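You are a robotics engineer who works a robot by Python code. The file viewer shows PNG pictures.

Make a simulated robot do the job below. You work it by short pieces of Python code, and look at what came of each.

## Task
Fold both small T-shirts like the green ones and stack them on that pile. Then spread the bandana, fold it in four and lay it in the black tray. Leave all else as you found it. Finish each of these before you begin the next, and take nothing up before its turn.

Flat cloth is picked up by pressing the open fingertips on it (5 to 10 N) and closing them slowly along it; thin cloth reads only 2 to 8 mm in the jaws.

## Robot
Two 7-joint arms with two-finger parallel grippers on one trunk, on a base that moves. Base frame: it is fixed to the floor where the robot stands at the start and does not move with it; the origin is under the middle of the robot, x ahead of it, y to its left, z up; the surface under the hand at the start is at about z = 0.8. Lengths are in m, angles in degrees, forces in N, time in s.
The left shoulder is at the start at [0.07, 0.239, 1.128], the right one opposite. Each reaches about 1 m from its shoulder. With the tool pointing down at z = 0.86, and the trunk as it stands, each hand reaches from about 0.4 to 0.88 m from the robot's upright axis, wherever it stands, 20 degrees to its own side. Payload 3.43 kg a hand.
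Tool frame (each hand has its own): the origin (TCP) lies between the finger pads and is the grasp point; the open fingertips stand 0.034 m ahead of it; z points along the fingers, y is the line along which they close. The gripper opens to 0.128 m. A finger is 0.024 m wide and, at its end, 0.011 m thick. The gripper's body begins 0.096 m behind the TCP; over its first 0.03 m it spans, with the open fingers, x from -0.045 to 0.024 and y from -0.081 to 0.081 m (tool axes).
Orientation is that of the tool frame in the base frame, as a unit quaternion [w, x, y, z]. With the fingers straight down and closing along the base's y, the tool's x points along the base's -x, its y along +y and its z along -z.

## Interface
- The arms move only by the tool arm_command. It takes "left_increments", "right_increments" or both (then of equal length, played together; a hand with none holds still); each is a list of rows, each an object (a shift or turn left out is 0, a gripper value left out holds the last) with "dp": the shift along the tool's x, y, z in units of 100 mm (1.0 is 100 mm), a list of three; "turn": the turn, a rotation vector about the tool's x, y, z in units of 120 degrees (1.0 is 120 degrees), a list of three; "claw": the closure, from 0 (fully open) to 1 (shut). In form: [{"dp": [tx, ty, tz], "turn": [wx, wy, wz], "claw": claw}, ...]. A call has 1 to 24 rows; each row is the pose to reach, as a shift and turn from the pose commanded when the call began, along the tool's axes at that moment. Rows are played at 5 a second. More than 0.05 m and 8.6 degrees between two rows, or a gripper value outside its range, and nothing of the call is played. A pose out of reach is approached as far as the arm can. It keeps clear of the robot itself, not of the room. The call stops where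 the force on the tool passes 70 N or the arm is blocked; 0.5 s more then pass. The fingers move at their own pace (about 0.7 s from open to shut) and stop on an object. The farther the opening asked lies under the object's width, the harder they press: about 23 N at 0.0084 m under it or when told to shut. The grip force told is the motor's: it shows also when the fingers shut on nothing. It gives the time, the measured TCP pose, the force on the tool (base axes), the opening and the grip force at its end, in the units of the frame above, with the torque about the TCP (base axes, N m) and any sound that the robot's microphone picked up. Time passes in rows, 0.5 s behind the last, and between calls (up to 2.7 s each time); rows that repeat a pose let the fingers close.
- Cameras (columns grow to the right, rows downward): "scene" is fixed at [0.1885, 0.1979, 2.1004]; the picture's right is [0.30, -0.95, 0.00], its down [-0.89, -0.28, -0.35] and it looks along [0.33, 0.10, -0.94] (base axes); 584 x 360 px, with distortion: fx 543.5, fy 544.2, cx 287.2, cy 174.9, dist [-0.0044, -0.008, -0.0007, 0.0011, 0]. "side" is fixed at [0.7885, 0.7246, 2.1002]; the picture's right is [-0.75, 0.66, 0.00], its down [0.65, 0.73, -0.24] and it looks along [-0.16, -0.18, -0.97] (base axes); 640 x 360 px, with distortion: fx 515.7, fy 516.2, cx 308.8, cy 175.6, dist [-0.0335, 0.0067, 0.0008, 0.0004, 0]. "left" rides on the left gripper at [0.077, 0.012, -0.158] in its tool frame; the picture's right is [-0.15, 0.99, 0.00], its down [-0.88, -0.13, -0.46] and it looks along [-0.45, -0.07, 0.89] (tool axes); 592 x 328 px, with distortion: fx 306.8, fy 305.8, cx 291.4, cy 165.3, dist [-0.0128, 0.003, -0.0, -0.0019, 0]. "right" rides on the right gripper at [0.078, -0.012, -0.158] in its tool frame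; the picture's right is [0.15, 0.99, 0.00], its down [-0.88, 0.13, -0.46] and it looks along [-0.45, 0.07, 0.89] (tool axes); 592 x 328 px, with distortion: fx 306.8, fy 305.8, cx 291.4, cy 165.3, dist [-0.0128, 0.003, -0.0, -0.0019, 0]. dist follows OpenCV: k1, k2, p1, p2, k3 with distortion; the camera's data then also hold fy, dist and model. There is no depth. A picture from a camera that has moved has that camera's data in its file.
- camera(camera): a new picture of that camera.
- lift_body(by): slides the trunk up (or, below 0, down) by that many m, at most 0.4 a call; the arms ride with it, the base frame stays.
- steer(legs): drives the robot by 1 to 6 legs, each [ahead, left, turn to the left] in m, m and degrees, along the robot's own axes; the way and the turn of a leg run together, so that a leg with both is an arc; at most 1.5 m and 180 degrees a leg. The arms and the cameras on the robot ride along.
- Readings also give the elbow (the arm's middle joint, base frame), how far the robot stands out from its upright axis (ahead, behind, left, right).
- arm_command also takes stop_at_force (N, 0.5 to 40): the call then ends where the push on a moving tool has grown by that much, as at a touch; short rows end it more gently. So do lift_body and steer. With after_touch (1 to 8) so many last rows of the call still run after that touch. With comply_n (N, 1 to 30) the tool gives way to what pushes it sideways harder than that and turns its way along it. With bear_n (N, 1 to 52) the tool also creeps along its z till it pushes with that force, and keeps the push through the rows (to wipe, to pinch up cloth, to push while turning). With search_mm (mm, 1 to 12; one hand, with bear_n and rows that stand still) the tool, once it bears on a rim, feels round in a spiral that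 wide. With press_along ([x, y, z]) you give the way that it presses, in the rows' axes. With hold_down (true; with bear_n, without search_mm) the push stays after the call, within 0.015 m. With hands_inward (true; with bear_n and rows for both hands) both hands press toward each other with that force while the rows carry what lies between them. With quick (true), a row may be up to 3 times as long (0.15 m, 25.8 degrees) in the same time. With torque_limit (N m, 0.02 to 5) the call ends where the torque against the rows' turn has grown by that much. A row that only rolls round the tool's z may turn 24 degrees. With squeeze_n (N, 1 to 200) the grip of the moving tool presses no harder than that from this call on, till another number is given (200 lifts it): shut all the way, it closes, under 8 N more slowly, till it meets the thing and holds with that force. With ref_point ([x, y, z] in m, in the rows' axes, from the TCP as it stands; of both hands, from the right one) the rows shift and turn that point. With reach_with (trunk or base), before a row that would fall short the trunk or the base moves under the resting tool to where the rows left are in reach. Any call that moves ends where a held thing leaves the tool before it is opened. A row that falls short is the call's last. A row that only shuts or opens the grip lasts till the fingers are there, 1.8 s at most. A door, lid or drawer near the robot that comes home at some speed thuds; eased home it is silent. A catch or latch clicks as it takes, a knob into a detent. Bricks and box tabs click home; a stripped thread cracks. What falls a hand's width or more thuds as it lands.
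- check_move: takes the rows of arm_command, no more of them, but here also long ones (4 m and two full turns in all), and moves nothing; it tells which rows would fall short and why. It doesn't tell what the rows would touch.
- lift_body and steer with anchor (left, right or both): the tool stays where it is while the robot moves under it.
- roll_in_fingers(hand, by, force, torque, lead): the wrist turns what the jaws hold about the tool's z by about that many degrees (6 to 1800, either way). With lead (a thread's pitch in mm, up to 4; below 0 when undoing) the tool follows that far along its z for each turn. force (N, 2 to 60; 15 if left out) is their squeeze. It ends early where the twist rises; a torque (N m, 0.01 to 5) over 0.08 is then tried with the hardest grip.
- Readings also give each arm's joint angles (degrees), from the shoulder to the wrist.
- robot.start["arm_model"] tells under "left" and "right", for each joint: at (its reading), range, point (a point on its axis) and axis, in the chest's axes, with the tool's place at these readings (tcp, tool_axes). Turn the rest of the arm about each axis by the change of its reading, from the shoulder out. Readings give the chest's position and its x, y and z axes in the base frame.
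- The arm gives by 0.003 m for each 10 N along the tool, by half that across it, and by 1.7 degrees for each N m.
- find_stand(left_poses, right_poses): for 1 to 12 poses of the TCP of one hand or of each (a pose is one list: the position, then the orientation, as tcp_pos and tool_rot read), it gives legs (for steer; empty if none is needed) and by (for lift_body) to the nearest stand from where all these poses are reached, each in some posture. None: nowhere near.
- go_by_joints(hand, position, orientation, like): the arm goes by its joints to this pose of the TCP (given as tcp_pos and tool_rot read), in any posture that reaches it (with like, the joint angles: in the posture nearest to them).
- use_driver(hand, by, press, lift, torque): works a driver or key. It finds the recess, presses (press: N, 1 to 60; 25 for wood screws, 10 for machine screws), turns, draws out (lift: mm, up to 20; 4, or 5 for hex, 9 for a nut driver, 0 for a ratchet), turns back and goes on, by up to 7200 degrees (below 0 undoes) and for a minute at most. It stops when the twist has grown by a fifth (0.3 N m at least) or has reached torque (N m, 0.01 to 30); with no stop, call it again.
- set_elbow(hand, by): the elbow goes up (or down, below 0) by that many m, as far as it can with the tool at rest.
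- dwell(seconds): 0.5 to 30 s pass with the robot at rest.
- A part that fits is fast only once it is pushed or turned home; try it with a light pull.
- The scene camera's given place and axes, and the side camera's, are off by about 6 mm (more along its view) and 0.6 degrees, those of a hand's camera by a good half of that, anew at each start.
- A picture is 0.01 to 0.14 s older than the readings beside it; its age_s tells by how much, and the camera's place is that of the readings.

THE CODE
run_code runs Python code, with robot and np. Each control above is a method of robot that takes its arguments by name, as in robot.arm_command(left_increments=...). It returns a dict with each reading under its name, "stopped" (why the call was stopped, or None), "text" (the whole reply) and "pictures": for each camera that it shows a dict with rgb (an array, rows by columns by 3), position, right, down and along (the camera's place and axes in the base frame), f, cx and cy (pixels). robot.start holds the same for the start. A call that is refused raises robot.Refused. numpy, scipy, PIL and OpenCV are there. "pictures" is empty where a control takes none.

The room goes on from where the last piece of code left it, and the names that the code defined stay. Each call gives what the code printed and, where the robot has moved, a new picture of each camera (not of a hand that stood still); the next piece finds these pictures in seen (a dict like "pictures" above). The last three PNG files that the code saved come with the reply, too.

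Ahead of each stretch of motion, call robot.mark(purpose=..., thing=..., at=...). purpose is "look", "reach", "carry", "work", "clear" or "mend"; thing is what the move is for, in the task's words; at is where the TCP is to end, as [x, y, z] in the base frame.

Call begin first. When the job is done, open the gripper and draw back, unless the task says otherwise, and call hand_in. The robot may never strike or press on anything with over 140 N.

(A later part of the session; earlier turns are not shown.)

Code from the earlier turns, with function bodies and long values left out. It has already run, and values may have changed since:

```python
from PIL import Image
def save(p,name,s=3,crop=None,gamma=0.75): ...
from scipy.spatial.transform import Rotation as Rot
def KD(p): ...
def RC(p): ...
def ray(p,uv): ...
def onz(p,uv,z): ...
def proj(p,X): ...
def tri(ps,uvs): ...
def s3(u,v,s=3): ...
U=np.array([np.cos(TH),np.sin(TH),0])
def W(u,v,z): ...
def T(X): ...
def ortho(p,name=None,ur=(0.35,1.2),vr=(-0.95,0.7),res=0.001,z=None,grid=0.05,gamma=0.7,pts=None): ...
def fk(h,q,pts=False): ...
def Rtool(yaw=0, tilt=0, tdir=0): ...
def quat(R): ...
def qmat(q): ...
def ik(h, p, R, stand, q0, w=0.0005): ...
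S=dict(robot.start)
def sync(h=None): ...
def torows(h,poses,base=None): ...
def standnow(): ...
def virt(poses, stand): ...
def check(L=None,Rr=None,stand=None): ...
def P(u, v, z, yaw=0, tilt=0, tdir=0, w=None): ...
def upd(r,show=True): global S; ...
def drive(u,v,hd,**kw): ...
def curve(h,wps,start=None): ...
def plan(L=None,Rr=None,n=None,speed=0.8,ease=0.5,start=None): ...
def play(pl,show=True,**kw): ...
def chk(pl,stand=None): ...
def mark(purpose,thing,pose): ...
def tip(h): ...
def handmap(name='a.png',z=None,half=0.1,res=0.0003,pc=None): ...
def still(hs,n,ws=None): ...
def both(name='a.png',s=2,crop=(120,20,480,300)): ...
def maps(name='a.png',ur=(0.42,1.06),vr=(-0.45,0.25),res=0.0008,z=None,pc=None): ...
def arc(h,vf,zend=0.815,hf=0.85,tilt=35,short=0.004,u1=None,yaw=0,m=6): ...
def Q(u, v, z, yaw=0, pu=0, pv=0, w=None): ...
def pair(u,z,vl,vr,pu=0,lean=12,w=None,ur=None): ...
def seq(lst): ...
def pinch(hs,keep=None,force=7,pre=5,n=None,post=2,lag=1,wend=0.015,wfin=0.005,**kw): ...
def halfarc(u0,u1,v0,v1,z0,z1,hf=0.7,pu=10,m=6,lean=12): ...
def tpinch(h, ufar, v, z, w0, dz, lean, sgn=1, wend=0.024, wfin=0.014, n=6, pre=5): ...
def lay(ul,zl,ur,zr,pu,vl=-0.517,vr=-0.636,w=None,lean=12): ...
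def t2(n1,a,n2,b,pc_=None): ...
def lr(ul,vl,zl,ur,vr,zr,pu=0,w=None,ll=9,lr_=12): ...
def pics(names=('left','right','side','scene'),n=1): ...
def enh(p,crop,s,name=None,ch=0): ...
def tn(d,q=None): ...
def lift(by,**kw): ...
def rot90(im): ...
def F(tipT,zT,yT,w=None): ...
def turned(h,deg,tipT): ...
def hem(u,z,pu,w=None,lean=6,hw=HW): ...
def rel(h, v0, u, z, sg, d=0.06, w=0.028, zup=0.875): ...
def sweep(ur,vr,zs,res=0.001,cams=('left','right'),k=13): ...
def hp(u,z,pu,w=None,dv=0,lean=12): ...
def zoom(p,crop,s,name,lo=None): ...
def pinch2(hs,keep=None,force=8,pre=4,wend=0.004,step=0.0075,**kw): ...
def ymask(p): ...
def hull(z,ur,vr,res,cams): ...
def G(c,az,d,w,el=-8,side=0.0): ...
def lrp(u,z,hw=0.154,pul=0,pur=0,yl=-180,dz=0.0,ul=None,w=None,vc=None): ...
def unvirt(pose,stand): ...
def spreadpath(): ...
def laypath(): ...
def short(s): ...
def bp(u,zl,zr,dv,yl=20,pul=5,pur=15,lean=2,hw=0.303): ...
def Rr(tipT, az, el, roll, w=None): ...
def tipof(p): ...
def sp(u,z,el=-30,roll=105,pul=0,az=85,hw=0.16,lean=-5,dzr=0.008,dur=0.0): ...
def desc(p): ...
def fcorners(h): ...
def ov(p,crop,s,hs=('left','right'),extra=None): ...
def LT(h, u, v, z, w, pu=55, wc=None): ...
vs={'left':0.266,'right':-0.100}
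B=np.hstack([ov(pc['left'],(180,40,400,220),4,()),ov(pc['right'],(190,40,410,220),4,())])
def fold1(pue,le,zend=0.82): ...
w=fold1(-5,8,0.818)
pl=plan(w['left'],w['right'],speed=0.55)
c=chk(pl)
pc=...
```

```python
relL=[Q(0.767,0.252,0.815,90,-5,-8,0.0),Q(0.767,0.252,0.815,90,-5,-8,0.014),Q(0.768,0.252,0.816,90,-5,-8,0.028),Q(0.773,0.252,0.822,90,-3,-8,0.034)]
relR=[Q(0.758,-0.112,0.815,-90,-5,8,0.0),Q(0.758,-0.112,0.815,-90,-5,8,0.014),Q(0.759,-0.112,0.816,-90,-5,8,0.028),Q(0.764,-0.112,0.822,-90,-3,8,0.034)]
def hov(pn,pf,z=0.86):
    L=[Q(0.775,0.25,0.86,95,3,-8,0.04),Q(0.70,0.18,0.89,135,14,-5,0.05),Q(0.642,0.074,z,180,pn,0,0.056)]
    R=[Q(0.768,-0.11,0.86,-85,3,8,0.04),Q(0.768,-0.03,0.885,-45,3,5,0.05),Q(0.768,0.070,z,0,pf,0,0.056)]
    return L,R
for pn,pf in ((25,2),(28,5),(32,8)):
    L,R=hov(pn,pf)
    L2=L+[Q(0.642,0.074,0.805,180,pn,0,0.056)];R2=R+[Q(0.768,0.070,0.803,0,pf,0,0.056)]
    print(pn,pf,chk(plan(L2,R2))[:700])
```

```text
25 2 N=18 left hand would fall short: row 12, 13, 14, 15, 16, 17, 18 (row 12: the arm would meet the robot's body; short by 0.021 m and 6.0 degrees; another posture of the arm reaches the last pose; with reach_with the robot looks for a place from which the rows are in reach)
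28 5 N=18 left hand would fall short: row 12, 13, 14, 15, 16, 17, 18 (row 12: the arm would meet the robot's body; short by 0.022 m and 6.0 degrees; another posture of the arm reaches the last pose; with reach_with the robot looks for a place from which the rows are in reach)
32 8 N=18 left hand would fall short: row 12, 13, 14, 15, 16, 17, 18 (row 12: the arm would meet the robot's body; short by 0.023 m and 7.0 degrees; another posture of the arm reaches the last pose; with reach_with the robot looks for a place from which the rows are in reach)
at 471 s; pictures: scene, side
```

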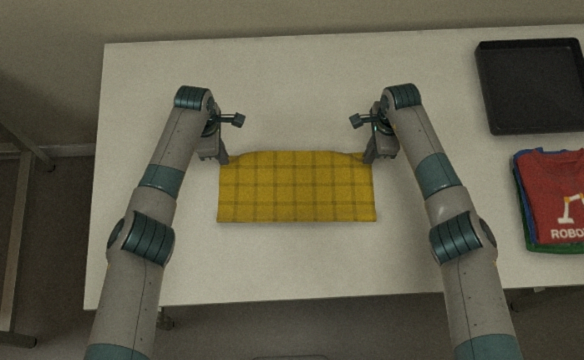

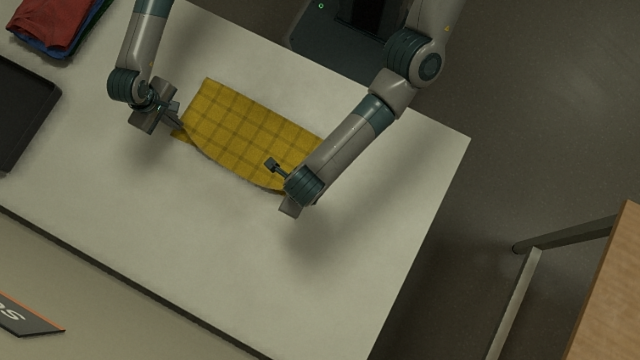

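```python
print(S['left_joint angles'] if 'left_joint angles' in S else [k for k in S], S.get('right_joint angles'))
for h in('left','right'): print(h,[j['range'] for j in robot.start['arm_model'][h]['joints']] if 'joints' in robot.start['arm_model'][h] else robot.start['arm_model'][h])
def hov2(pn,pf,z=0.86,near='left'):
    if near=='left':
        L=[Q(0.775,0.25,0.86,85,3,-8,0.04),Q(0.70,0.18,0.89,45,14,-5,0.05),Q(0.642,0.074,z,0,pn,0,0.056),Q(0.642,0.074,0.805,0,pn,0,0.056)]
        R=[Q(0.768,-0.11,0.86,-85,3,8,0.04),Q(0.768,-0.03,0.885,-45,3,5,0.05),Q(0.768,0.070,z,0,pf,0,0.056),Q(0.768,0.070,0.803,0,pf,0,0.056)]
    else:
        L=[Q(0.775,0.25,0.86,85,3,-8,0.04),Q(0.77,0.17,0.885,45,3,-5,0.05),Q(0.768,0.070,z,0,pf,0,0.056),Q(0.768,0.070,0.803,0,pf,0,0.056)]
        R=[Q(0.768,-0.11,0.86,-85,3,8,0.04),Q(0.70,-0.03,0.885,-45,14,5,0.05),Q(0.642,0.074,z,0,pn,0,0.056),Q(0.642,0.074,0.805,0,pn,0,0.056)]
    return L,R
for near in ('left','right'):
  for pn,pf in ((20,2),(28,3),(35,3)):
    L,R=hov2(pn,pf,near=near)
    print(near,pn,pf,chk(plan(L,R))[:500])
```

```text
[53.5, 6.0, -39.1, 35.7, 43.2, -84.2, 105.5] [50.3, 12.7, -37.5, 43.1, -135.6, 87.2, -76.2]
left {'at': [139.76, 79.19, -122.62, 116.28, 104.83, -101.02, 35.91], 'range': [[-66.0, 170.0], [-23.0, 147.0], [-147.0, 147.0], [2.0, 144.0], [-164.0, 164.0], [-115.0, 115.0], [-172.0, 172.0]], 'point': [[0.0657, 0.1606, 0.001], [0.0657, 0.2368, 0.0012], [0.0812, 0.363, 0.0199], [0.1482, 0.6523, 0.073], [0.2509, 0.6166, 0.1022], [0.4326, 0.4845, 0.1462], [0.4329, 0.4848, 0.0912]], 'axis': [[0.0, -1.0, -0.0024], [-0.7658, -0.0015, 0.643], [-0.1205, -0.9819, -0.1459], [0.3046, 0.1033, -0.9469], [-0.7938, 0.5769, -0.1925], [-0.5868, -0.8097, -0.0068], [-0.005, -0.0047, 1.0]], 'slides': [False, False, False, False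, False, False, False], 'tcp': [0.4338, 0.4856, -0.0898], 'tool_axes': [[-1.0, 0.0004, -0.005], [0.0004, 1.0, 0.0047], [0.005, 0.0047, -1.0]]}
right {'at': [94.21, -1.37, -84.63, 65.8, -88.43, 96.44, -112.48], 'range': [[-66.0, 170.0], [-23.0, 147.0], [-147.0, 147.0], [2.0, 144.0], [-164.0, 164.0], [-115.0, 115.0], [-172.0, 172.0]], 'point': [[0.0657, -0.166, 0.0002], [0.0657, -0.2421, 0.0], [0.1938, -0.239, 0.01], [0.4917, -0.1994, 0.0362], [0.5628, -0.1132, 0.0498], [0.6498, 0.0968, 0.0767], [0.6502, 0.0969, 0.0217]], 'axis': [[0.0, -1.0, -0.0024], [0.0771, 0.0024, -0.997], [0.9967, 0.0238, 0.0772], [-0.0745, -0.0959, 0.9926], [0.3803, 0.9174, 0.1172], [-0.9235, 0.3835, -0.0046], [0.0063, 0.003, -1.0]], 'slides': [False, False, False, False, False, False, False], 'tcp': [0.6513, 0.0975, -0.1593], 'tool_axes': [[-1.0, 0.0013, -0.0063], [0.0013, 1.0, 0.003], [0.0063, 0.003, -1.0]]}
left 20 2 N=18 every row is in reach
left 28 3 N=18 every row is in reach
left 35 3 N=19 every row is in reach
right 20 2 N=18 every row is in reach
right 28 3 N=18 every row is in reach
right 35 3 N=19 every row is in reach
at 471 s; pictures: scene, side
```

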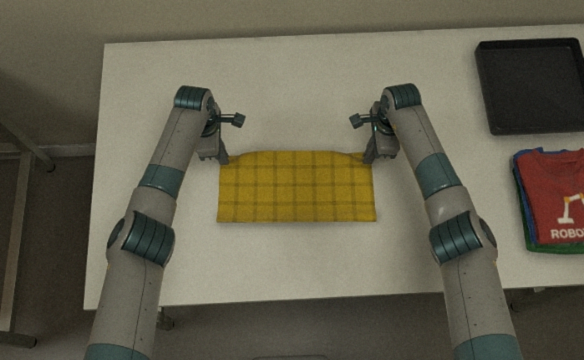

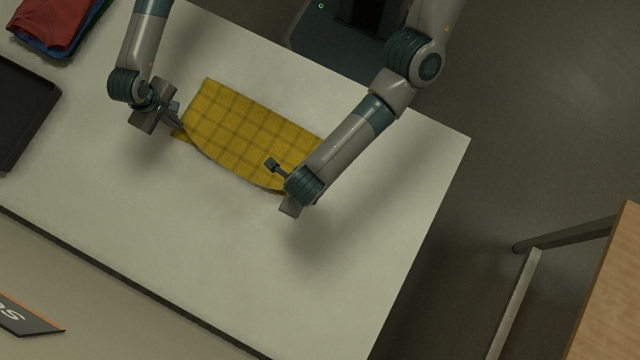

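```python
GEO=dict(d=0.13,pn=22,pf=0)
def PF(u,v,z,psi,tau,w=0.0,dz=0.002):
    Rz=Rot.from_euler('z',psi,degrees=True).as_matrix();Rt=Rot.from_rotvec(U*np.radians(tau)).as_matrix();out=[]
    for s,pu,e in((-1,GEO['pn'],dz),(1,GEO['pf'],0)):
        R=Rz@Rt@Q(0,0,0,0,pu,0)[1];t=W(u,v,z+e)+Rz@U*s*GEO['d']/2
        out.append((t-0.034*R[:,2],R,w))
    return tuple(out)
print(desc(PF(0.9,-0.59,0.9,-90,30)[0]),desc(PF(0.9,-0.59,0.9,-90,30)[1]))
L,R=hov2(22,0)
ps=[PF(0.705,0.072,0.90,0,0),PF(0.705,0.072,1.0,0,0),PF(0.74,0.04,1.04,-30,10),PF(0.78,-0.01,1.05,-60,22),PF(0.82,-0.07,1.05,-90,32)]
L2=[L[1],L[2],L[3]]+[p[0] for p in ps];R2=[R[1],R[2],R[3]]+[p[1] for p in ps]
print(chk(plan(L2,R2))[:600])
lay=[PF(1.0,-0.59,1.05,-90,32),PF(1.085,-0.59,1.0,-90,38),PF(1.085,-0.59,0.975,-90,38),PF(1.03,-0.59,0.93,-90,36),PF(0.96,-0.59,0.865,-90,28),PF(0.89,-0.59,0.82,-90,18),PF(0.865,-0.59,0.82,-90,12)]
for st in ((0.2,-0.42,0,1.398),(0.22,-0.40,-10,1.398),(0.22,-0.40,-15,1.398),(0.2,-0.42,0,1.25)):
    Lv=virt([p[0] for p in lay],st);Rv=virt([p[1] for p in lay],st)
    print(st,check([Q(0.78,0.22,0.95,45,10,-8),Q(0.78,0.15,1.0,-30,15,-8)]+Lv,[Q(0.78,-0.11,0.95,-90,10,8),Q(0.78,-0.11,1.0,-90,15,8)]+Rv)[:500])
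```

```text
(array([ 0.9  , -0.525,  0.902]), 'z', array([ 0.46, -0.37, -0.8 ]), 'y', array([0.87, 0.  , 0.5 ]), 'x', array([ 0.19,  0.93, -0.32]), 0.0) (array([ 0.9  , -0.655,  0.9  ]), 'z', array([ 0.5 ,  0.  , -0.87]), 'y', array([0.87, 0.  , 0.5 ]), 'x', array([-0.,  1.,  0.]), 0.0)
N=38 left hand would fall short: row 23, 24 (row 23: the arm would meet the robot's body; short by 0.005 m and 111.0 degrees; another posture of the arm reaches the last pose; with reach_with the robot looks for a place from which the rows are in reach)
(0.2, -0.42, 0, 1.398) left hand would fall short: row 3, 4, 5, 6, 7, 8, 9 (row 3: the arm would meet the robot's body; short by 0.053 m and 96.0 degrees; another posture of the arm reaches the last pose; with reach_with the robot looks for a place from which the rows are in reach)
(0.22, -0.4, -10, 1.398) left hand would fall short: row 3, 4, 5, 6, 7 (row 3: the arm would meet the robot's body; short by 0.022 m and 97.0 degrees; another posture of the arm reaches the last pose; with reach_with the robot looks for a place from which the rows are in reach)
(0.22, -0.4, -15, 1.398) every row is in reach
(0.2, -0.42, 0, 1.25) left hand would fall short: row 3, 4, 5, 6, 7, 8, 9 (row 3: the arm would meet the robot's body; short by 0.085 m and 100.0 degrees; another posture of the arm reaches the last pose; with reach_with the robot looks for a place from which the rows are in reach)
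at 471 s; pictures: scene, side
```

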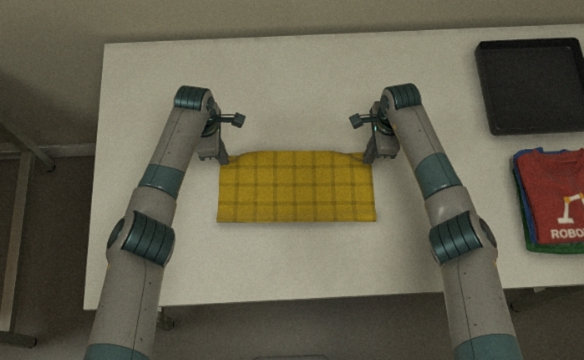

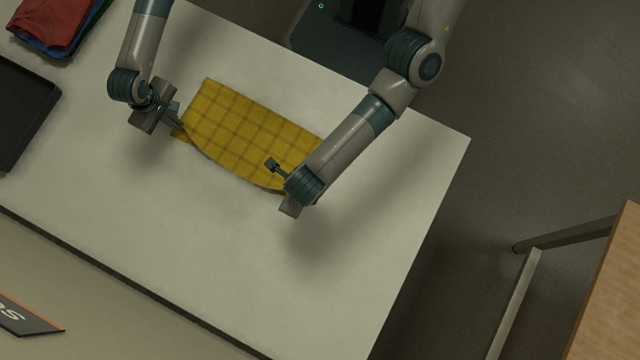

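```python
lay=[PF(1.0,-0.585,1.05,-90,36),PF(1.08,-0.585,1.0,-90,44),PF(1.08,-0.585,0.97,-90,44),PF(1.03,-0.585,0.93,-90,40),PF(0.96,-0.585,0.865,-90,30),PF(0.89,-0.585,0.815,-90,18),PF(0.865,-0.585,0.815,-90,12)]
def chklay(st,lay):
    Lv=virt([p[0] for p in lay],st);Rv=virt([p[1] for p in lay],st)
    return check([Q(0.78,0.22,0.95,45,10,-8),Q(0.78,0.15,1.0,-30,15,-8)]+Lv,[Q(0.78,-0.11,0.95,-90,10,8),Q(0.78,-0.11,1.0,-90,15,8)]+Rv)
for st in ((0.22,-0.35,-20,1.398),(0.20,-0.36,-20,1.398),(0.18,-0.38,-20,1.398),(0.18,-0.38,-25,1.398),(0.15,-0.40,-20,1.398),(0.15,-0.43,-15,1.398),(0.22,-0.33,-25,1.398),(0.22,-0.30,-25,1.398)):
    print(st,chklay(st,lay)[:220])
pc=pics(('scene','side'),n=3)
a=np.clip(pc['side']['rgb'][0:130,260:460].astype(np.float32)*2.5,0,255).astype(np.uint8)
b=np.clip(pc['scene']['rgb'][230:360,384:584].astype(np.float32)*2.5,0,255).astype(np.uint8)
Image.fromarray(np.hstack([a,b])).resize((1600,520),Image.BICUBIC).save('a.png')
```

```text
(0.22, -0.35, -20, 1.398) every row is in reach
(0.2, -0.36, -20, 1.398) every row is in reach
(0.18, -0.38, -20, 1.398) every row is in reach
(0.18, -0.38, -25, 1.398) right hand would fall short: row 4, 5 (row 4: the arm is stretched; short by 0.006 m and 0.0 degrees; another posture of the arm reaches the last pose; with reach_with the robot looks for a place from which the rows are 
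(0.15, -0.4, -20, 1.398) right hand would fall short: row 4, 5, 6 (row 4: the arm is stretched; short by 0.016 m and 1.0 degrees; another posture of the arm reaches the last pose; with reach_with the robot looks for a place from which the rows a
(0.15, -0.43, -15, 1.398) every row is in reach
(0.22, -0.33, -25, 1.398) every row is in reach
(0.22, -0.3, -25, 1.398) every row is in reach
at 471 s; pictures: scene, side, a.png
```

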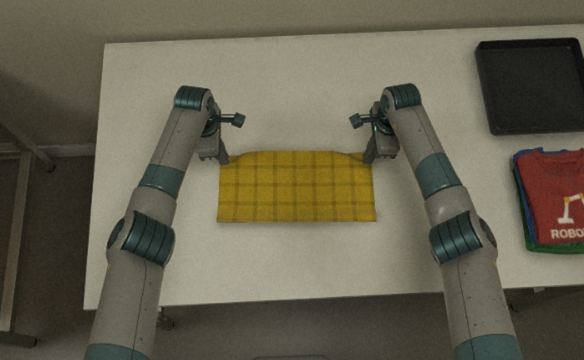

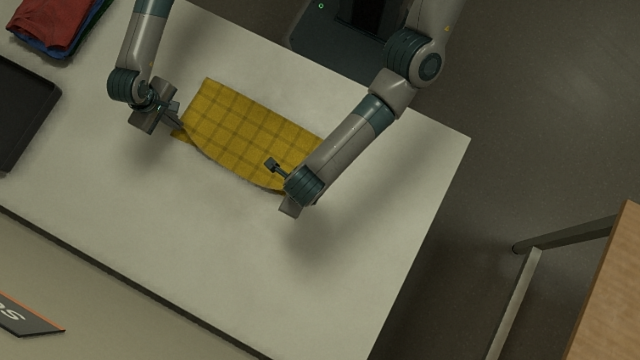

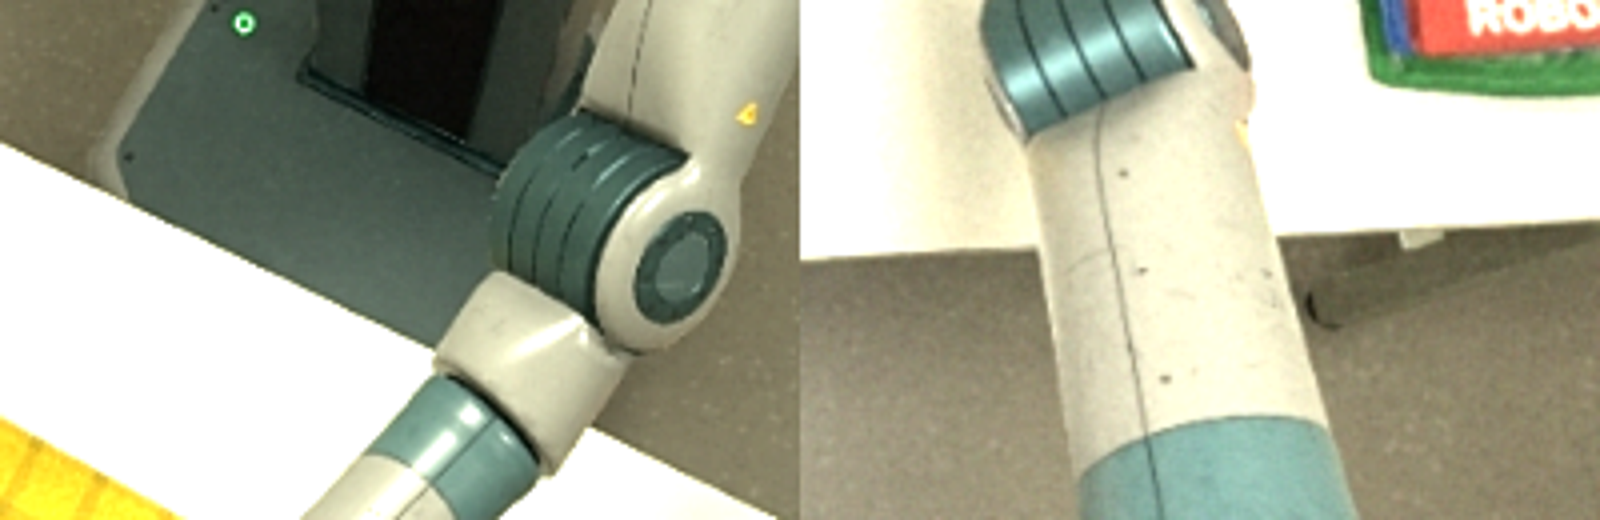

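```python
L,R=hov2(22,0,z=0.855);L=L[:3];R=R[:3]
p2=plan(L,R,start={'left':list(relL[-1]),'right':list(relR[-1])})
pl={'left':relL+p2['left'],'right':relR+p2['right']}
c=chk(pl);print(c)
if 'every row' in c:
    mark('clear','bandana',L[0]);r=play({'left':relL,'right':relR})
    if not r['stopped']:
        mark('reach','bandana',L[-1]);play(p2)
    pc=pics(n=2)
    maps('a.png',ur=(0.5,0.88),vr=(-0.18,0.34),res=0.0006,pc=pc,z=0.805)
    ims=[ortho(pc[h],ur=(0.56,0.84),vr=(-0.15,0.3),res=0.0005,z=0.805,grid=0.02,pts=[tip(h)]) for h in('left','right')]
    Image.fromarray(np.hstack(ims)).save('b.png')
```

```text
N=20 every row is in reach
t=472.7 stop=None
  left tip=[0.772  0.2516 0.8225] F=[ 0.9  0.3 -1.6] open=0.0339 g=0.1
  right tip=[ 0.7636 -0.1115  0.8214] F=[-0.7  0.8 -0.4] open=0.0339 g=0.0
t=477.2 stop=None
  left tip=[0.6414 0.0745 0.8551] F=[ 0.9  0.1 -0.3] open=0.0568 g=0.1
  right tip=[0.7673 0.0707 0.8547] F=[-0.2  0.3  0.4] open=0.0571 g=0.1
at 477 s; pictures: scene, right, left, side, a.png, b.png
```

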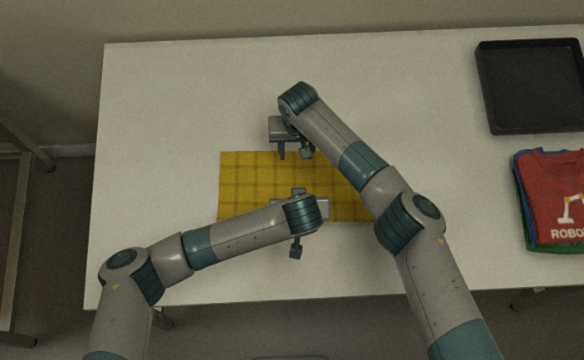

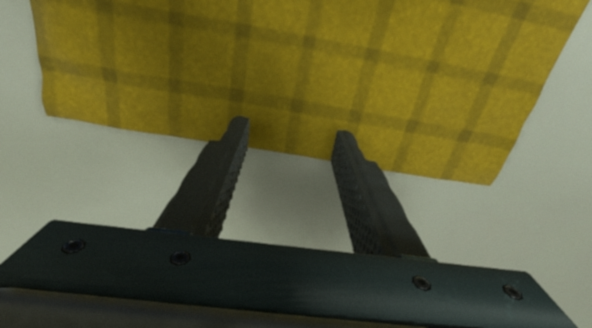

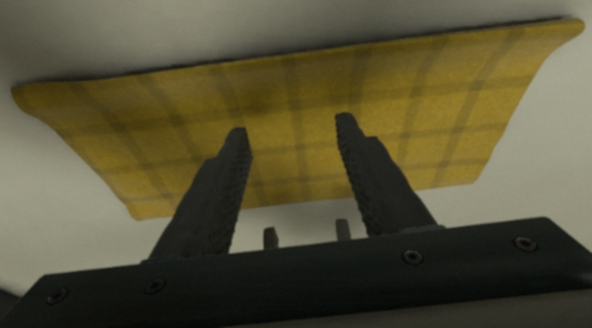

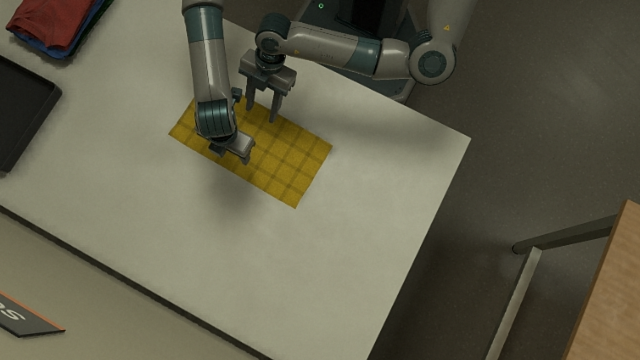

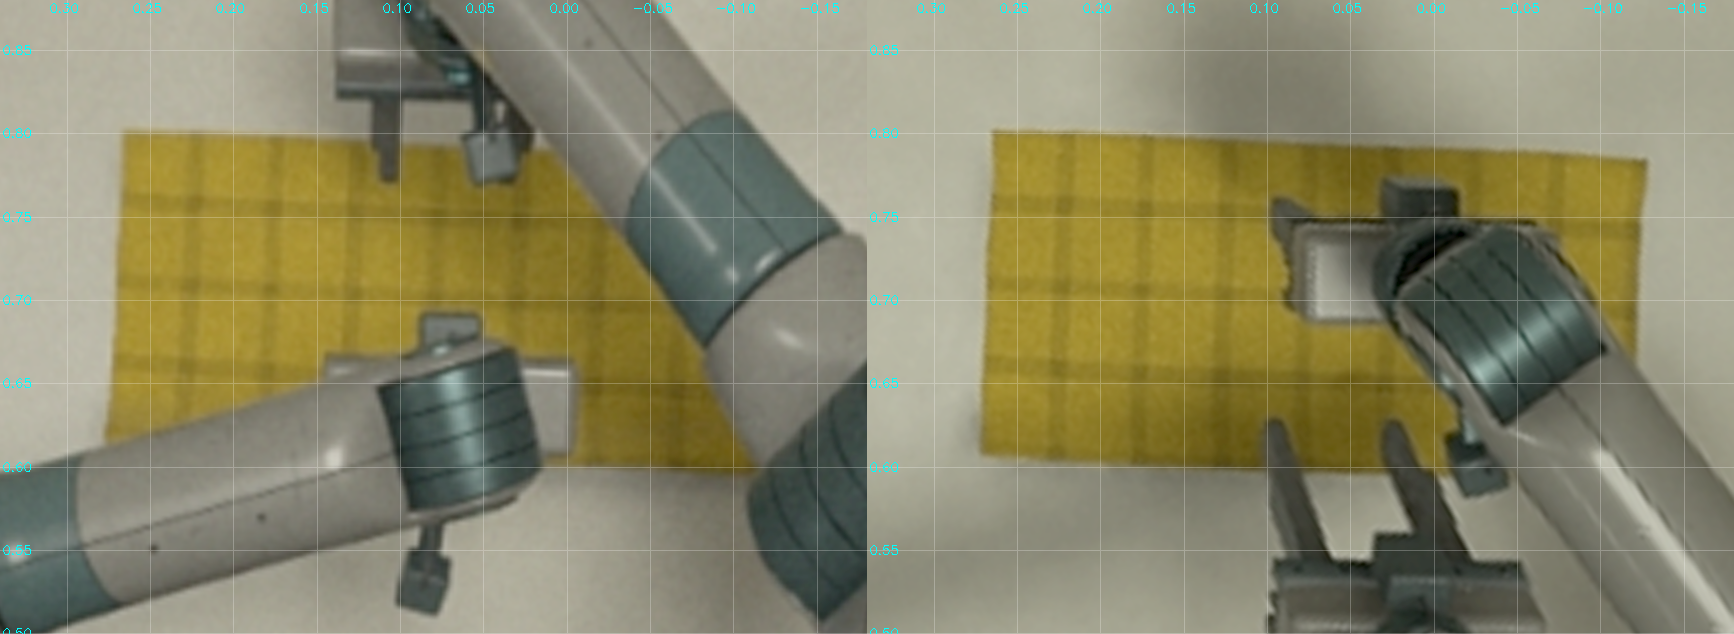

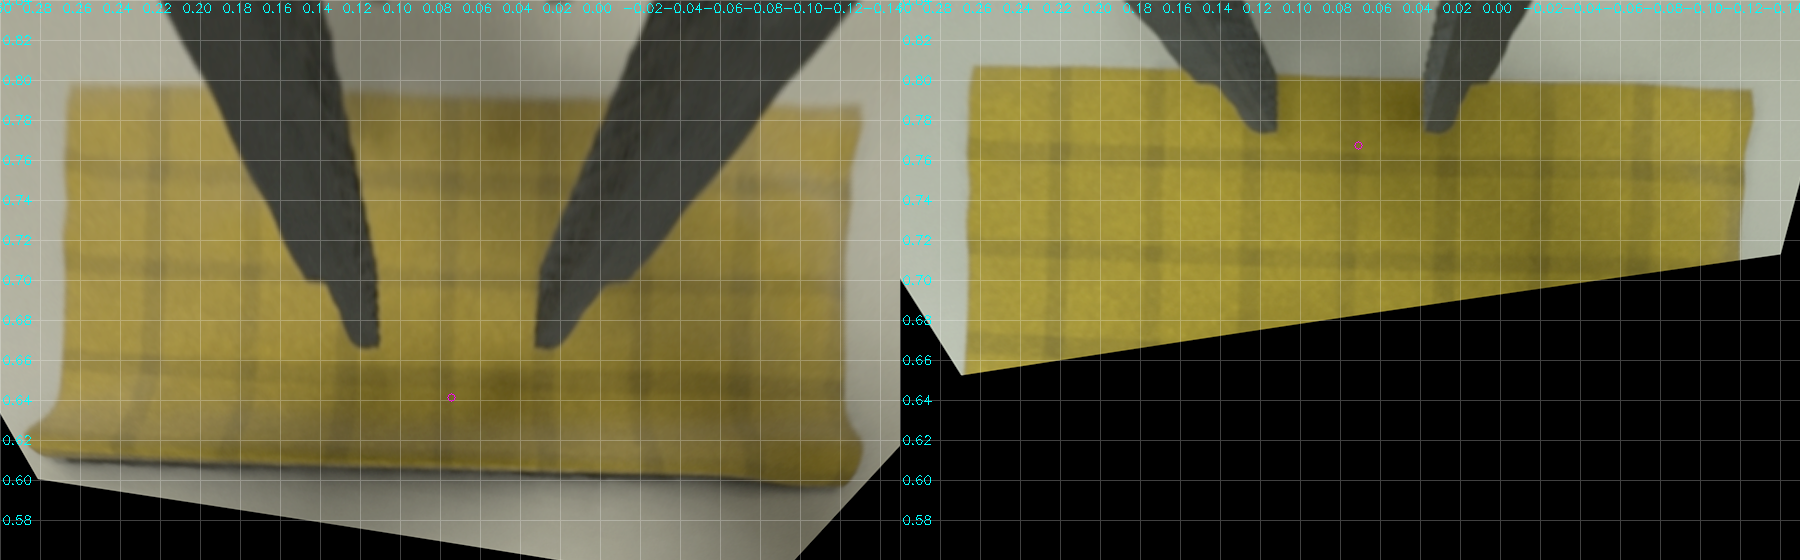

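```python
L=[Q(0.637,0.0735,0.809,0,22,0,0.056)];R=[Q(0.768,0.0705,0.805,0,0,0,0.056)]
pl=plan(L,R,n=4);c=chk(pl);print(c)
if 'every row' in c:
    mark('reach','bandana',L[-1]);play(pl)
    r=pinch2(['left','right'],force=8,pre=4,step=0.0065)
    pc=pics(('left','right'),n=2)
    Image.fromarray(np.clip(np.hstack([pc['left']['rgb'],pc['right']['rgb']])*1.4,0,255).astype(np.uint8)).resize((1776,492),Image.BICUBIC).save('b.png')
```

```text
N=4 every row is in reach
t=478.7 stop=None
  left tip=[0.6362 0.0739 0.8084] F=[ 1.1 -0.2 -0.9] open=0.0557 g=0.0
  right tip=[0.7678 0.0722 0.804 ] F=[-0.3  0.5  0.1] open=0.0571 g=0.0
t=488.9 stop=None
  left tip=[0.6401 0.0728 0.8059] F=[1.6 0.2 8.4] open=0.0025 g=23.4
  right tip=[0.7692 0.0718 0.8015] F=[-0.8  0.3  8.8] open=0.0042 g=3.5
at 489 s; pictures: scene, right, left, side, b.png
```

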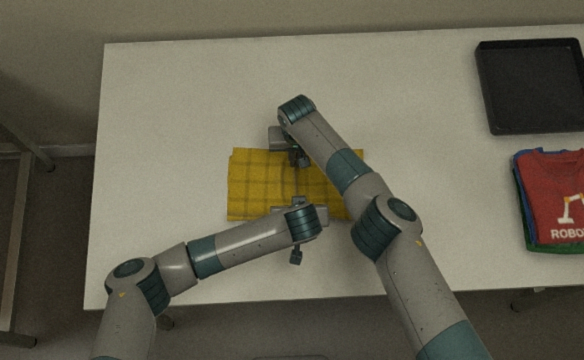

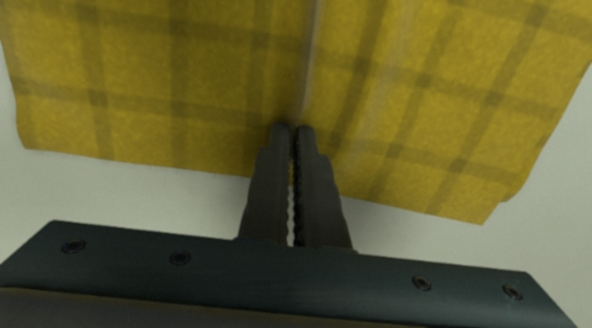

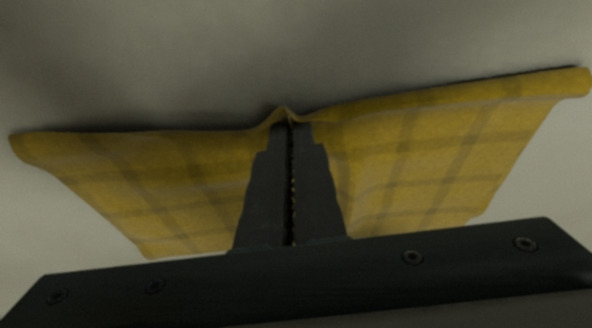

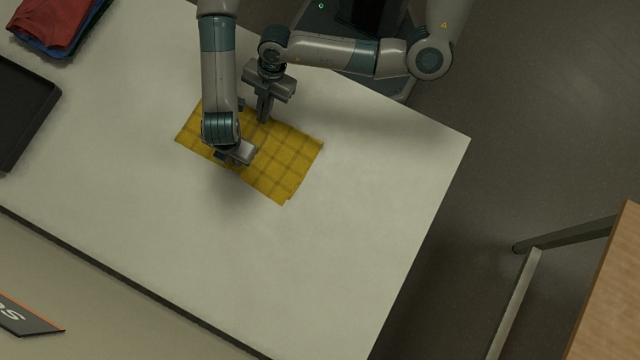

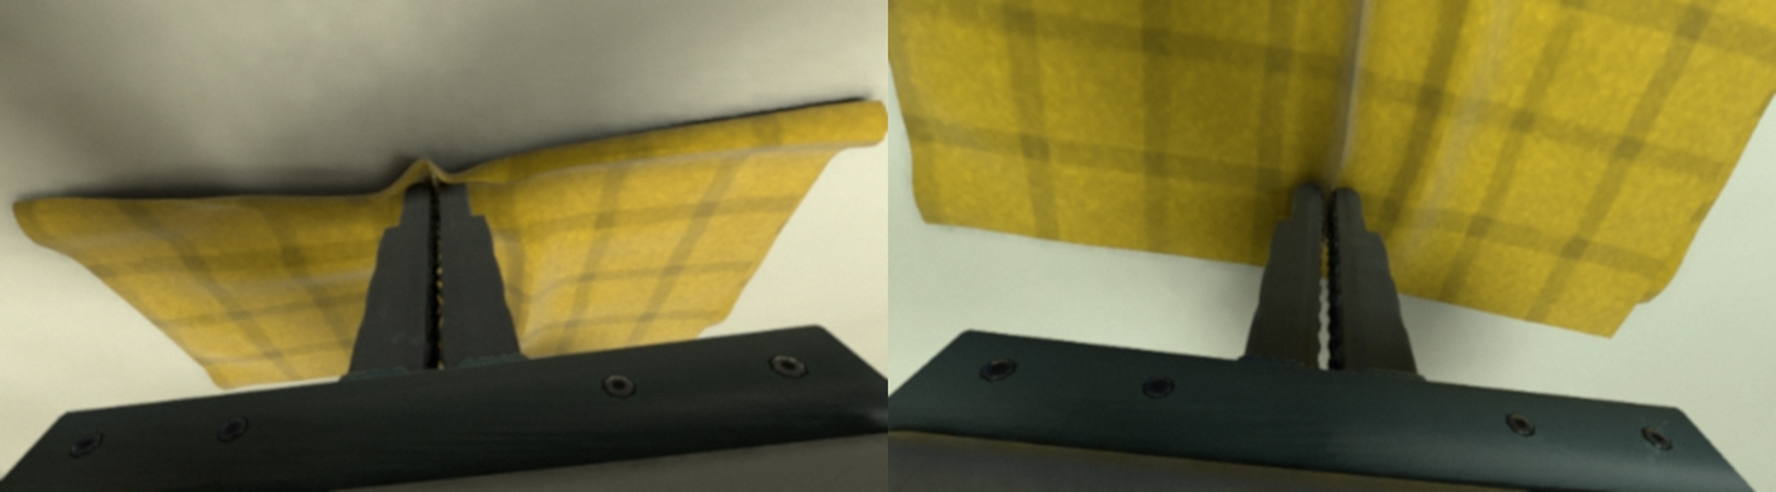

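```python
play(still(['left','right'],6),bear_n=1)
pc=pics(n=3)
maps('a.png',ur=(0.54,0.86),vr=(-0.16,0.3),res=0.0005,pc=pc,z=0.804)
Image.fromarray(np.vstack([ov(pc['left'],(170,60,410,200),6,()),ov(pc['right'],(170,0,410,200),6,())])).save('b.png')
```

```text
t=490.2 stop=None
  left tip=[0.6391 0.0734 0.8063] F=[ 1.8 -0.1  2.2] open=0.0022 g=22.7
  right tip=[0.7682 0.0717 0.8017] F=[-0.2  0.8  1.8] open=0.0025 g=22.5
at 490 s; pictures: scene, side, a.png
```

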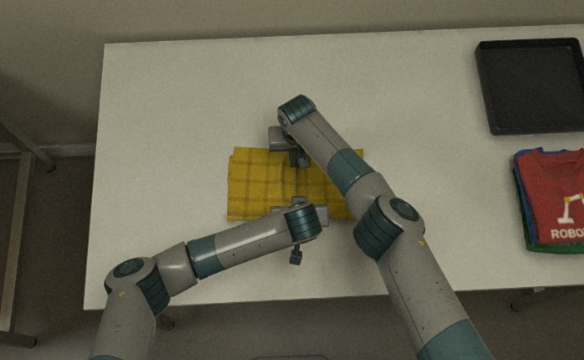

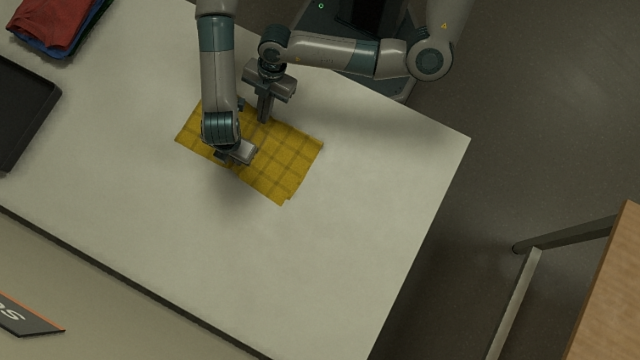

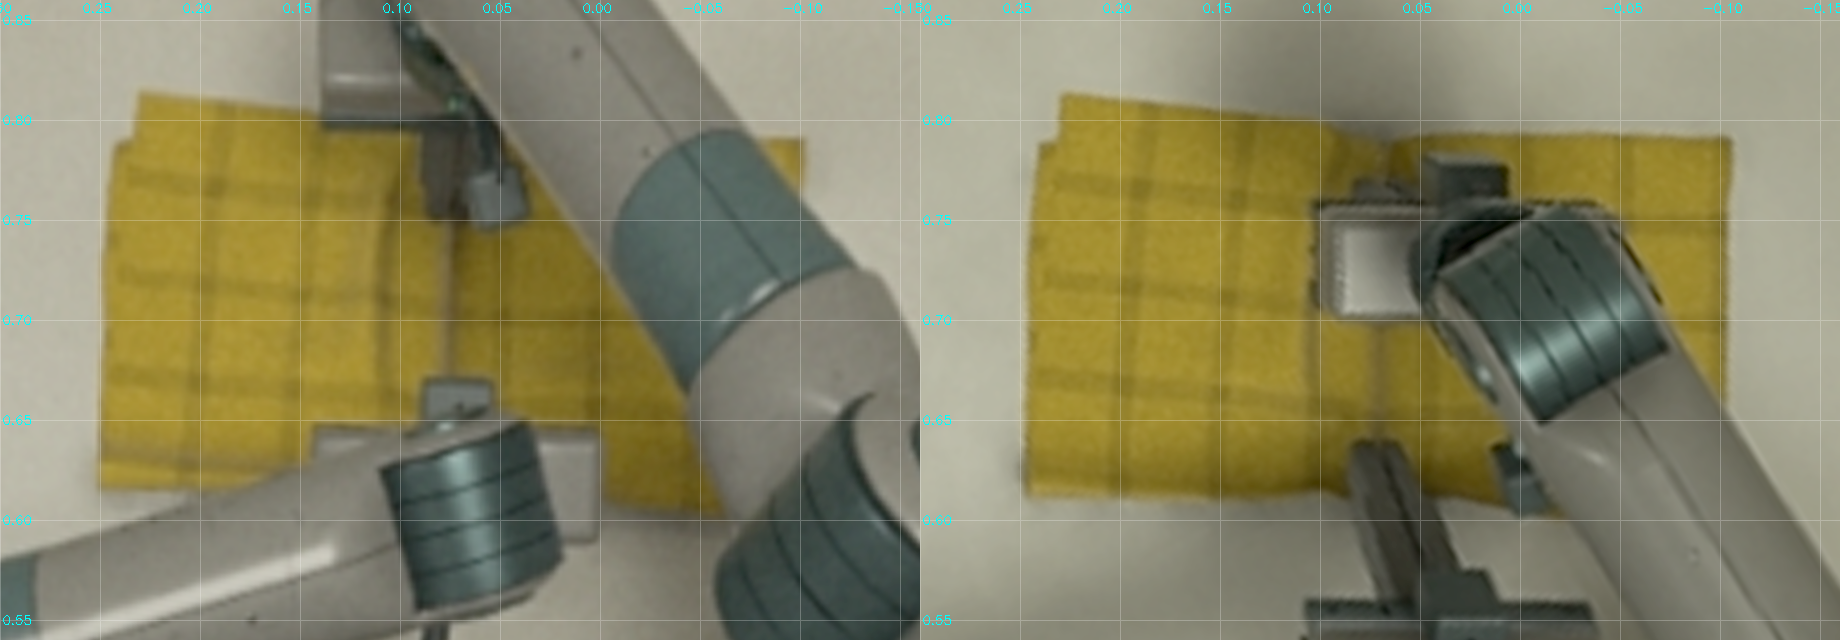

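```python
Image.fromarray(np.vstack([ov(pc['left'],(170,60,410,200),6,()),ov(pc['right'],(170,0,410,200),6,())[:,:1440]])).save('b.png') if False else None
Image.fromarray(ov(pc['left'],(170,60,410,260),5,())).save('b.png')
Image.fromarray(ov(pc['right'],(0,0,592,260),3,())).save('c.png')
ims=[ortho(pc[h],ur=(0.56,0.84),vr=(-0.15,0.3),res=0.0005,z=0.804,grid=0.02,pts=[tip(h)]) for h in('left','right')]
Image.fromarray(np.hstack(ims)).save('a.png')
```

```text
at 490 s; pictures: b.png, c.png, a.png
```

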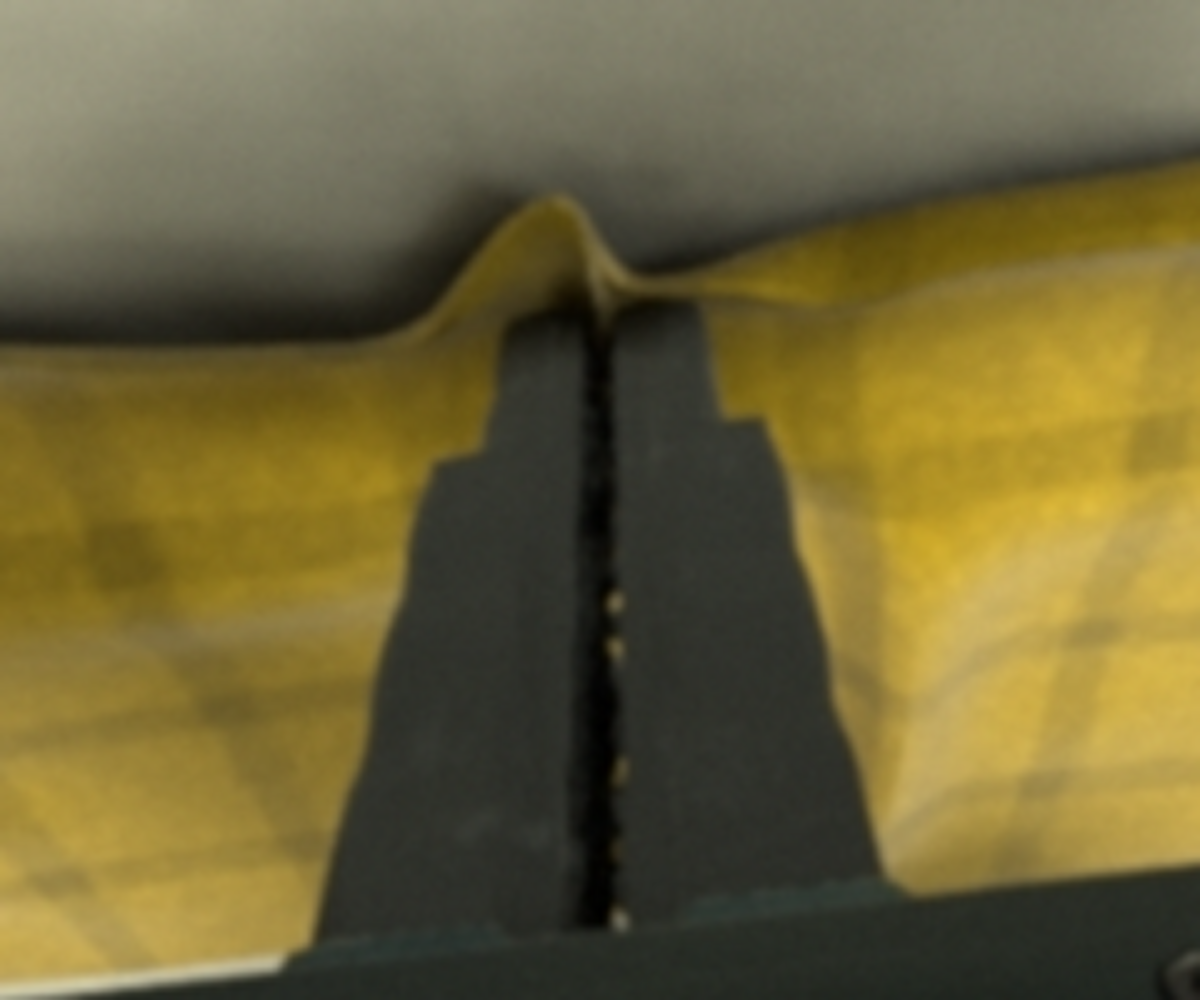

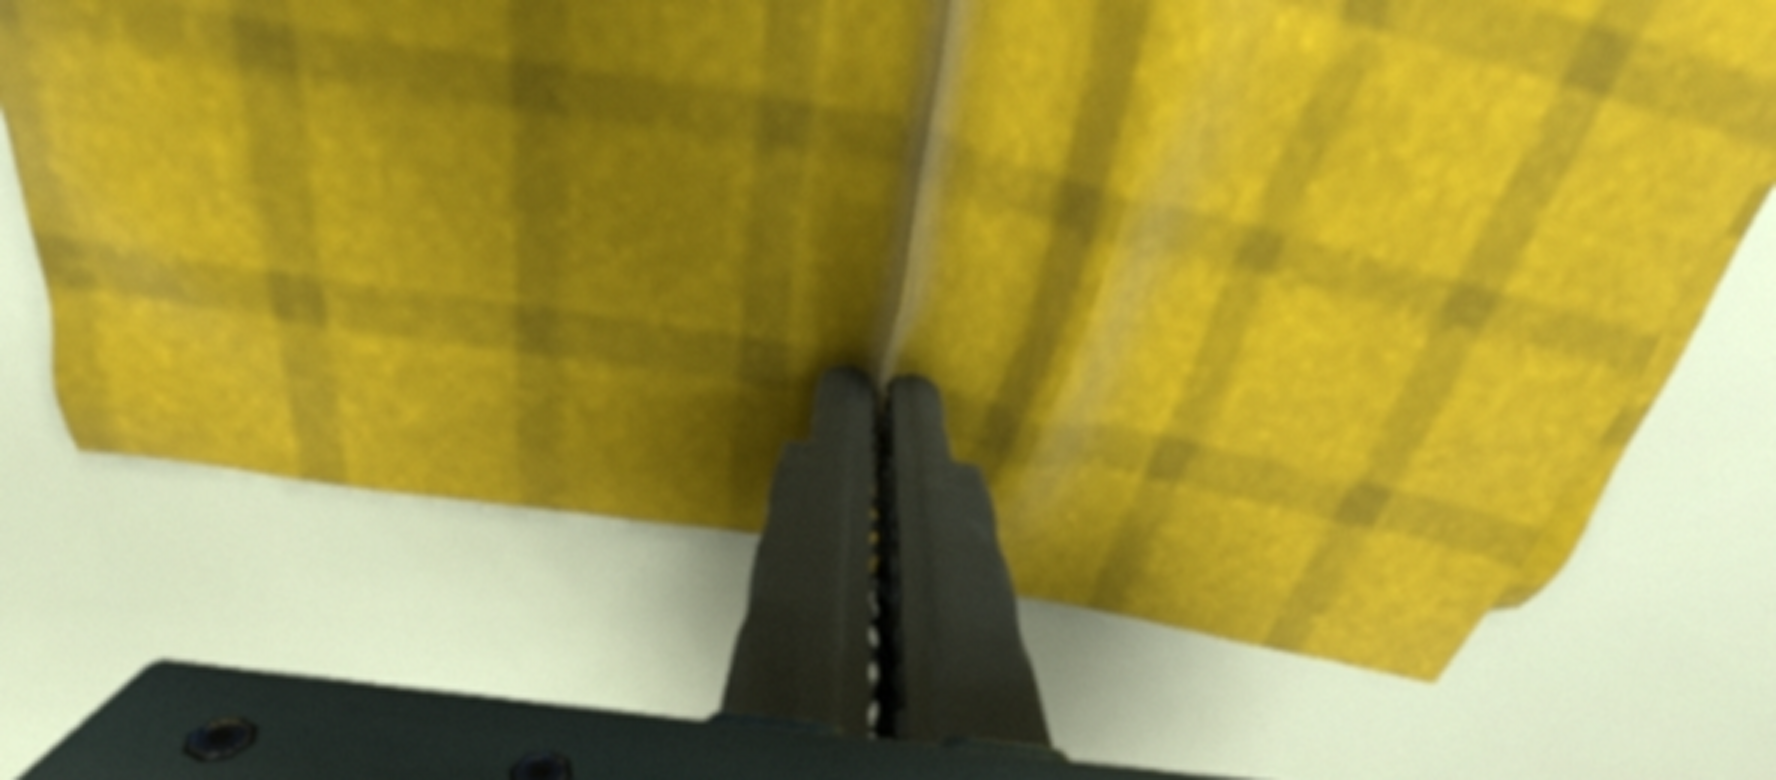

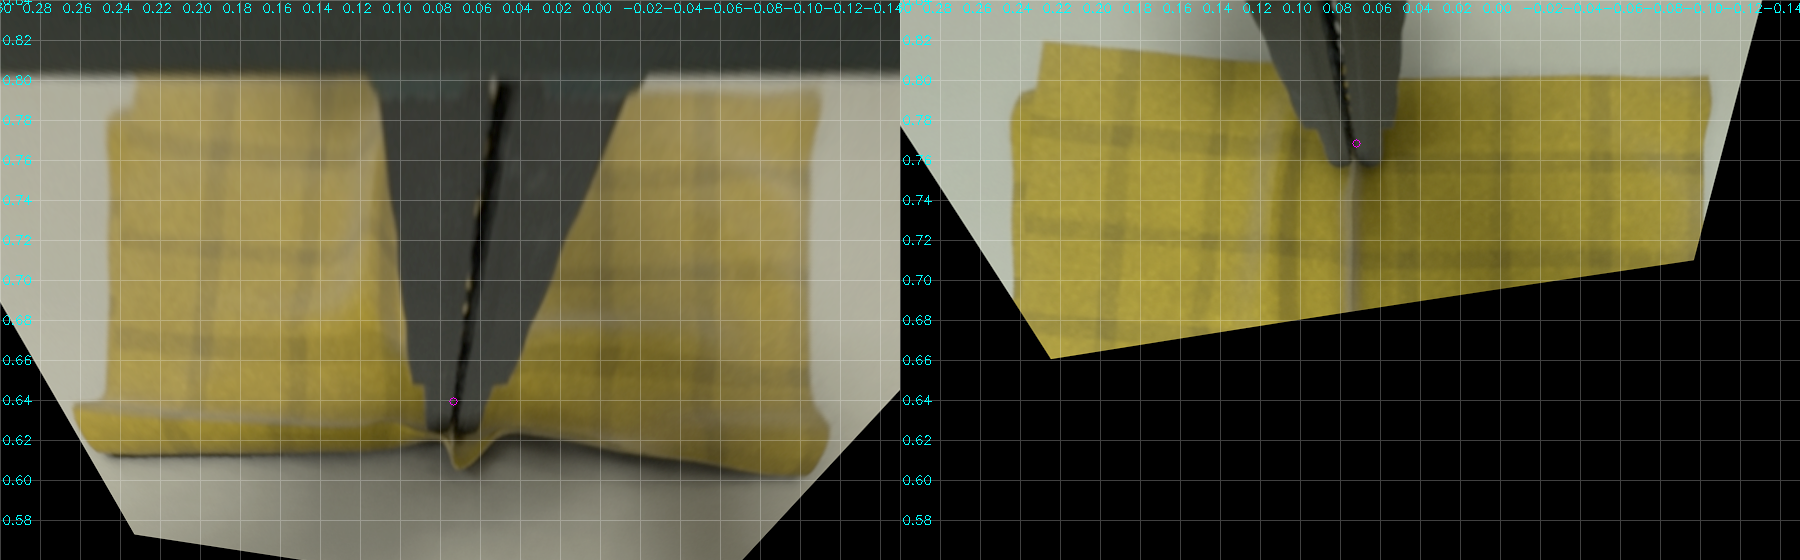

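```python
tl,tr=tip('left'),tip('right');GEO.update(d=float(tr[0]-tl[0]),pn=22,pf=0);DZ=float(tl[2]-tr[2]);print(GEO,DZ)
uc=(tl[0]+tr[0])/2
sync()
ps=[PF(uc,0.0725,0.89,0,0,dz=DZ)]
pl=plan([p[0] for p in ps],[p[1] for p in ps],n=6)
mark('work','bandana',PF(uc,0.0725,1.0,0,0)[0]);play(pl)
pc=pics(n=3)
Image.fromarray(np.hstack([ov(pc['side'],(160,70,340,220),5,()),ov(pc['scene'],(205,110,385,260),5,())])).save('a.png')
Image.fromarray(np.clip(np.hstack([pc['left']['rgb'],pc['right']['rgb']])*1.4,0,255).astype(np.uint8)).resize((1776,492),Image.BICUBIC).save('b.png')
```

```text
{'d': 0.12902601824113902, 'pn': 22, 'pf': 0} 0.004633146118439679
t=491.9 stop=None
  left tip=[0.6386 0.073  0.8929] F=[ 1.   0.1 -1.1] open=0.0022 g=23.7
  right tip=[0.7664 0.0723 0.8901] F=[-0.4  0.1 -0.8] open=0.0025 g=22.8
at 492 s; pictures: scene, right, left, side, a.png, b.png
```

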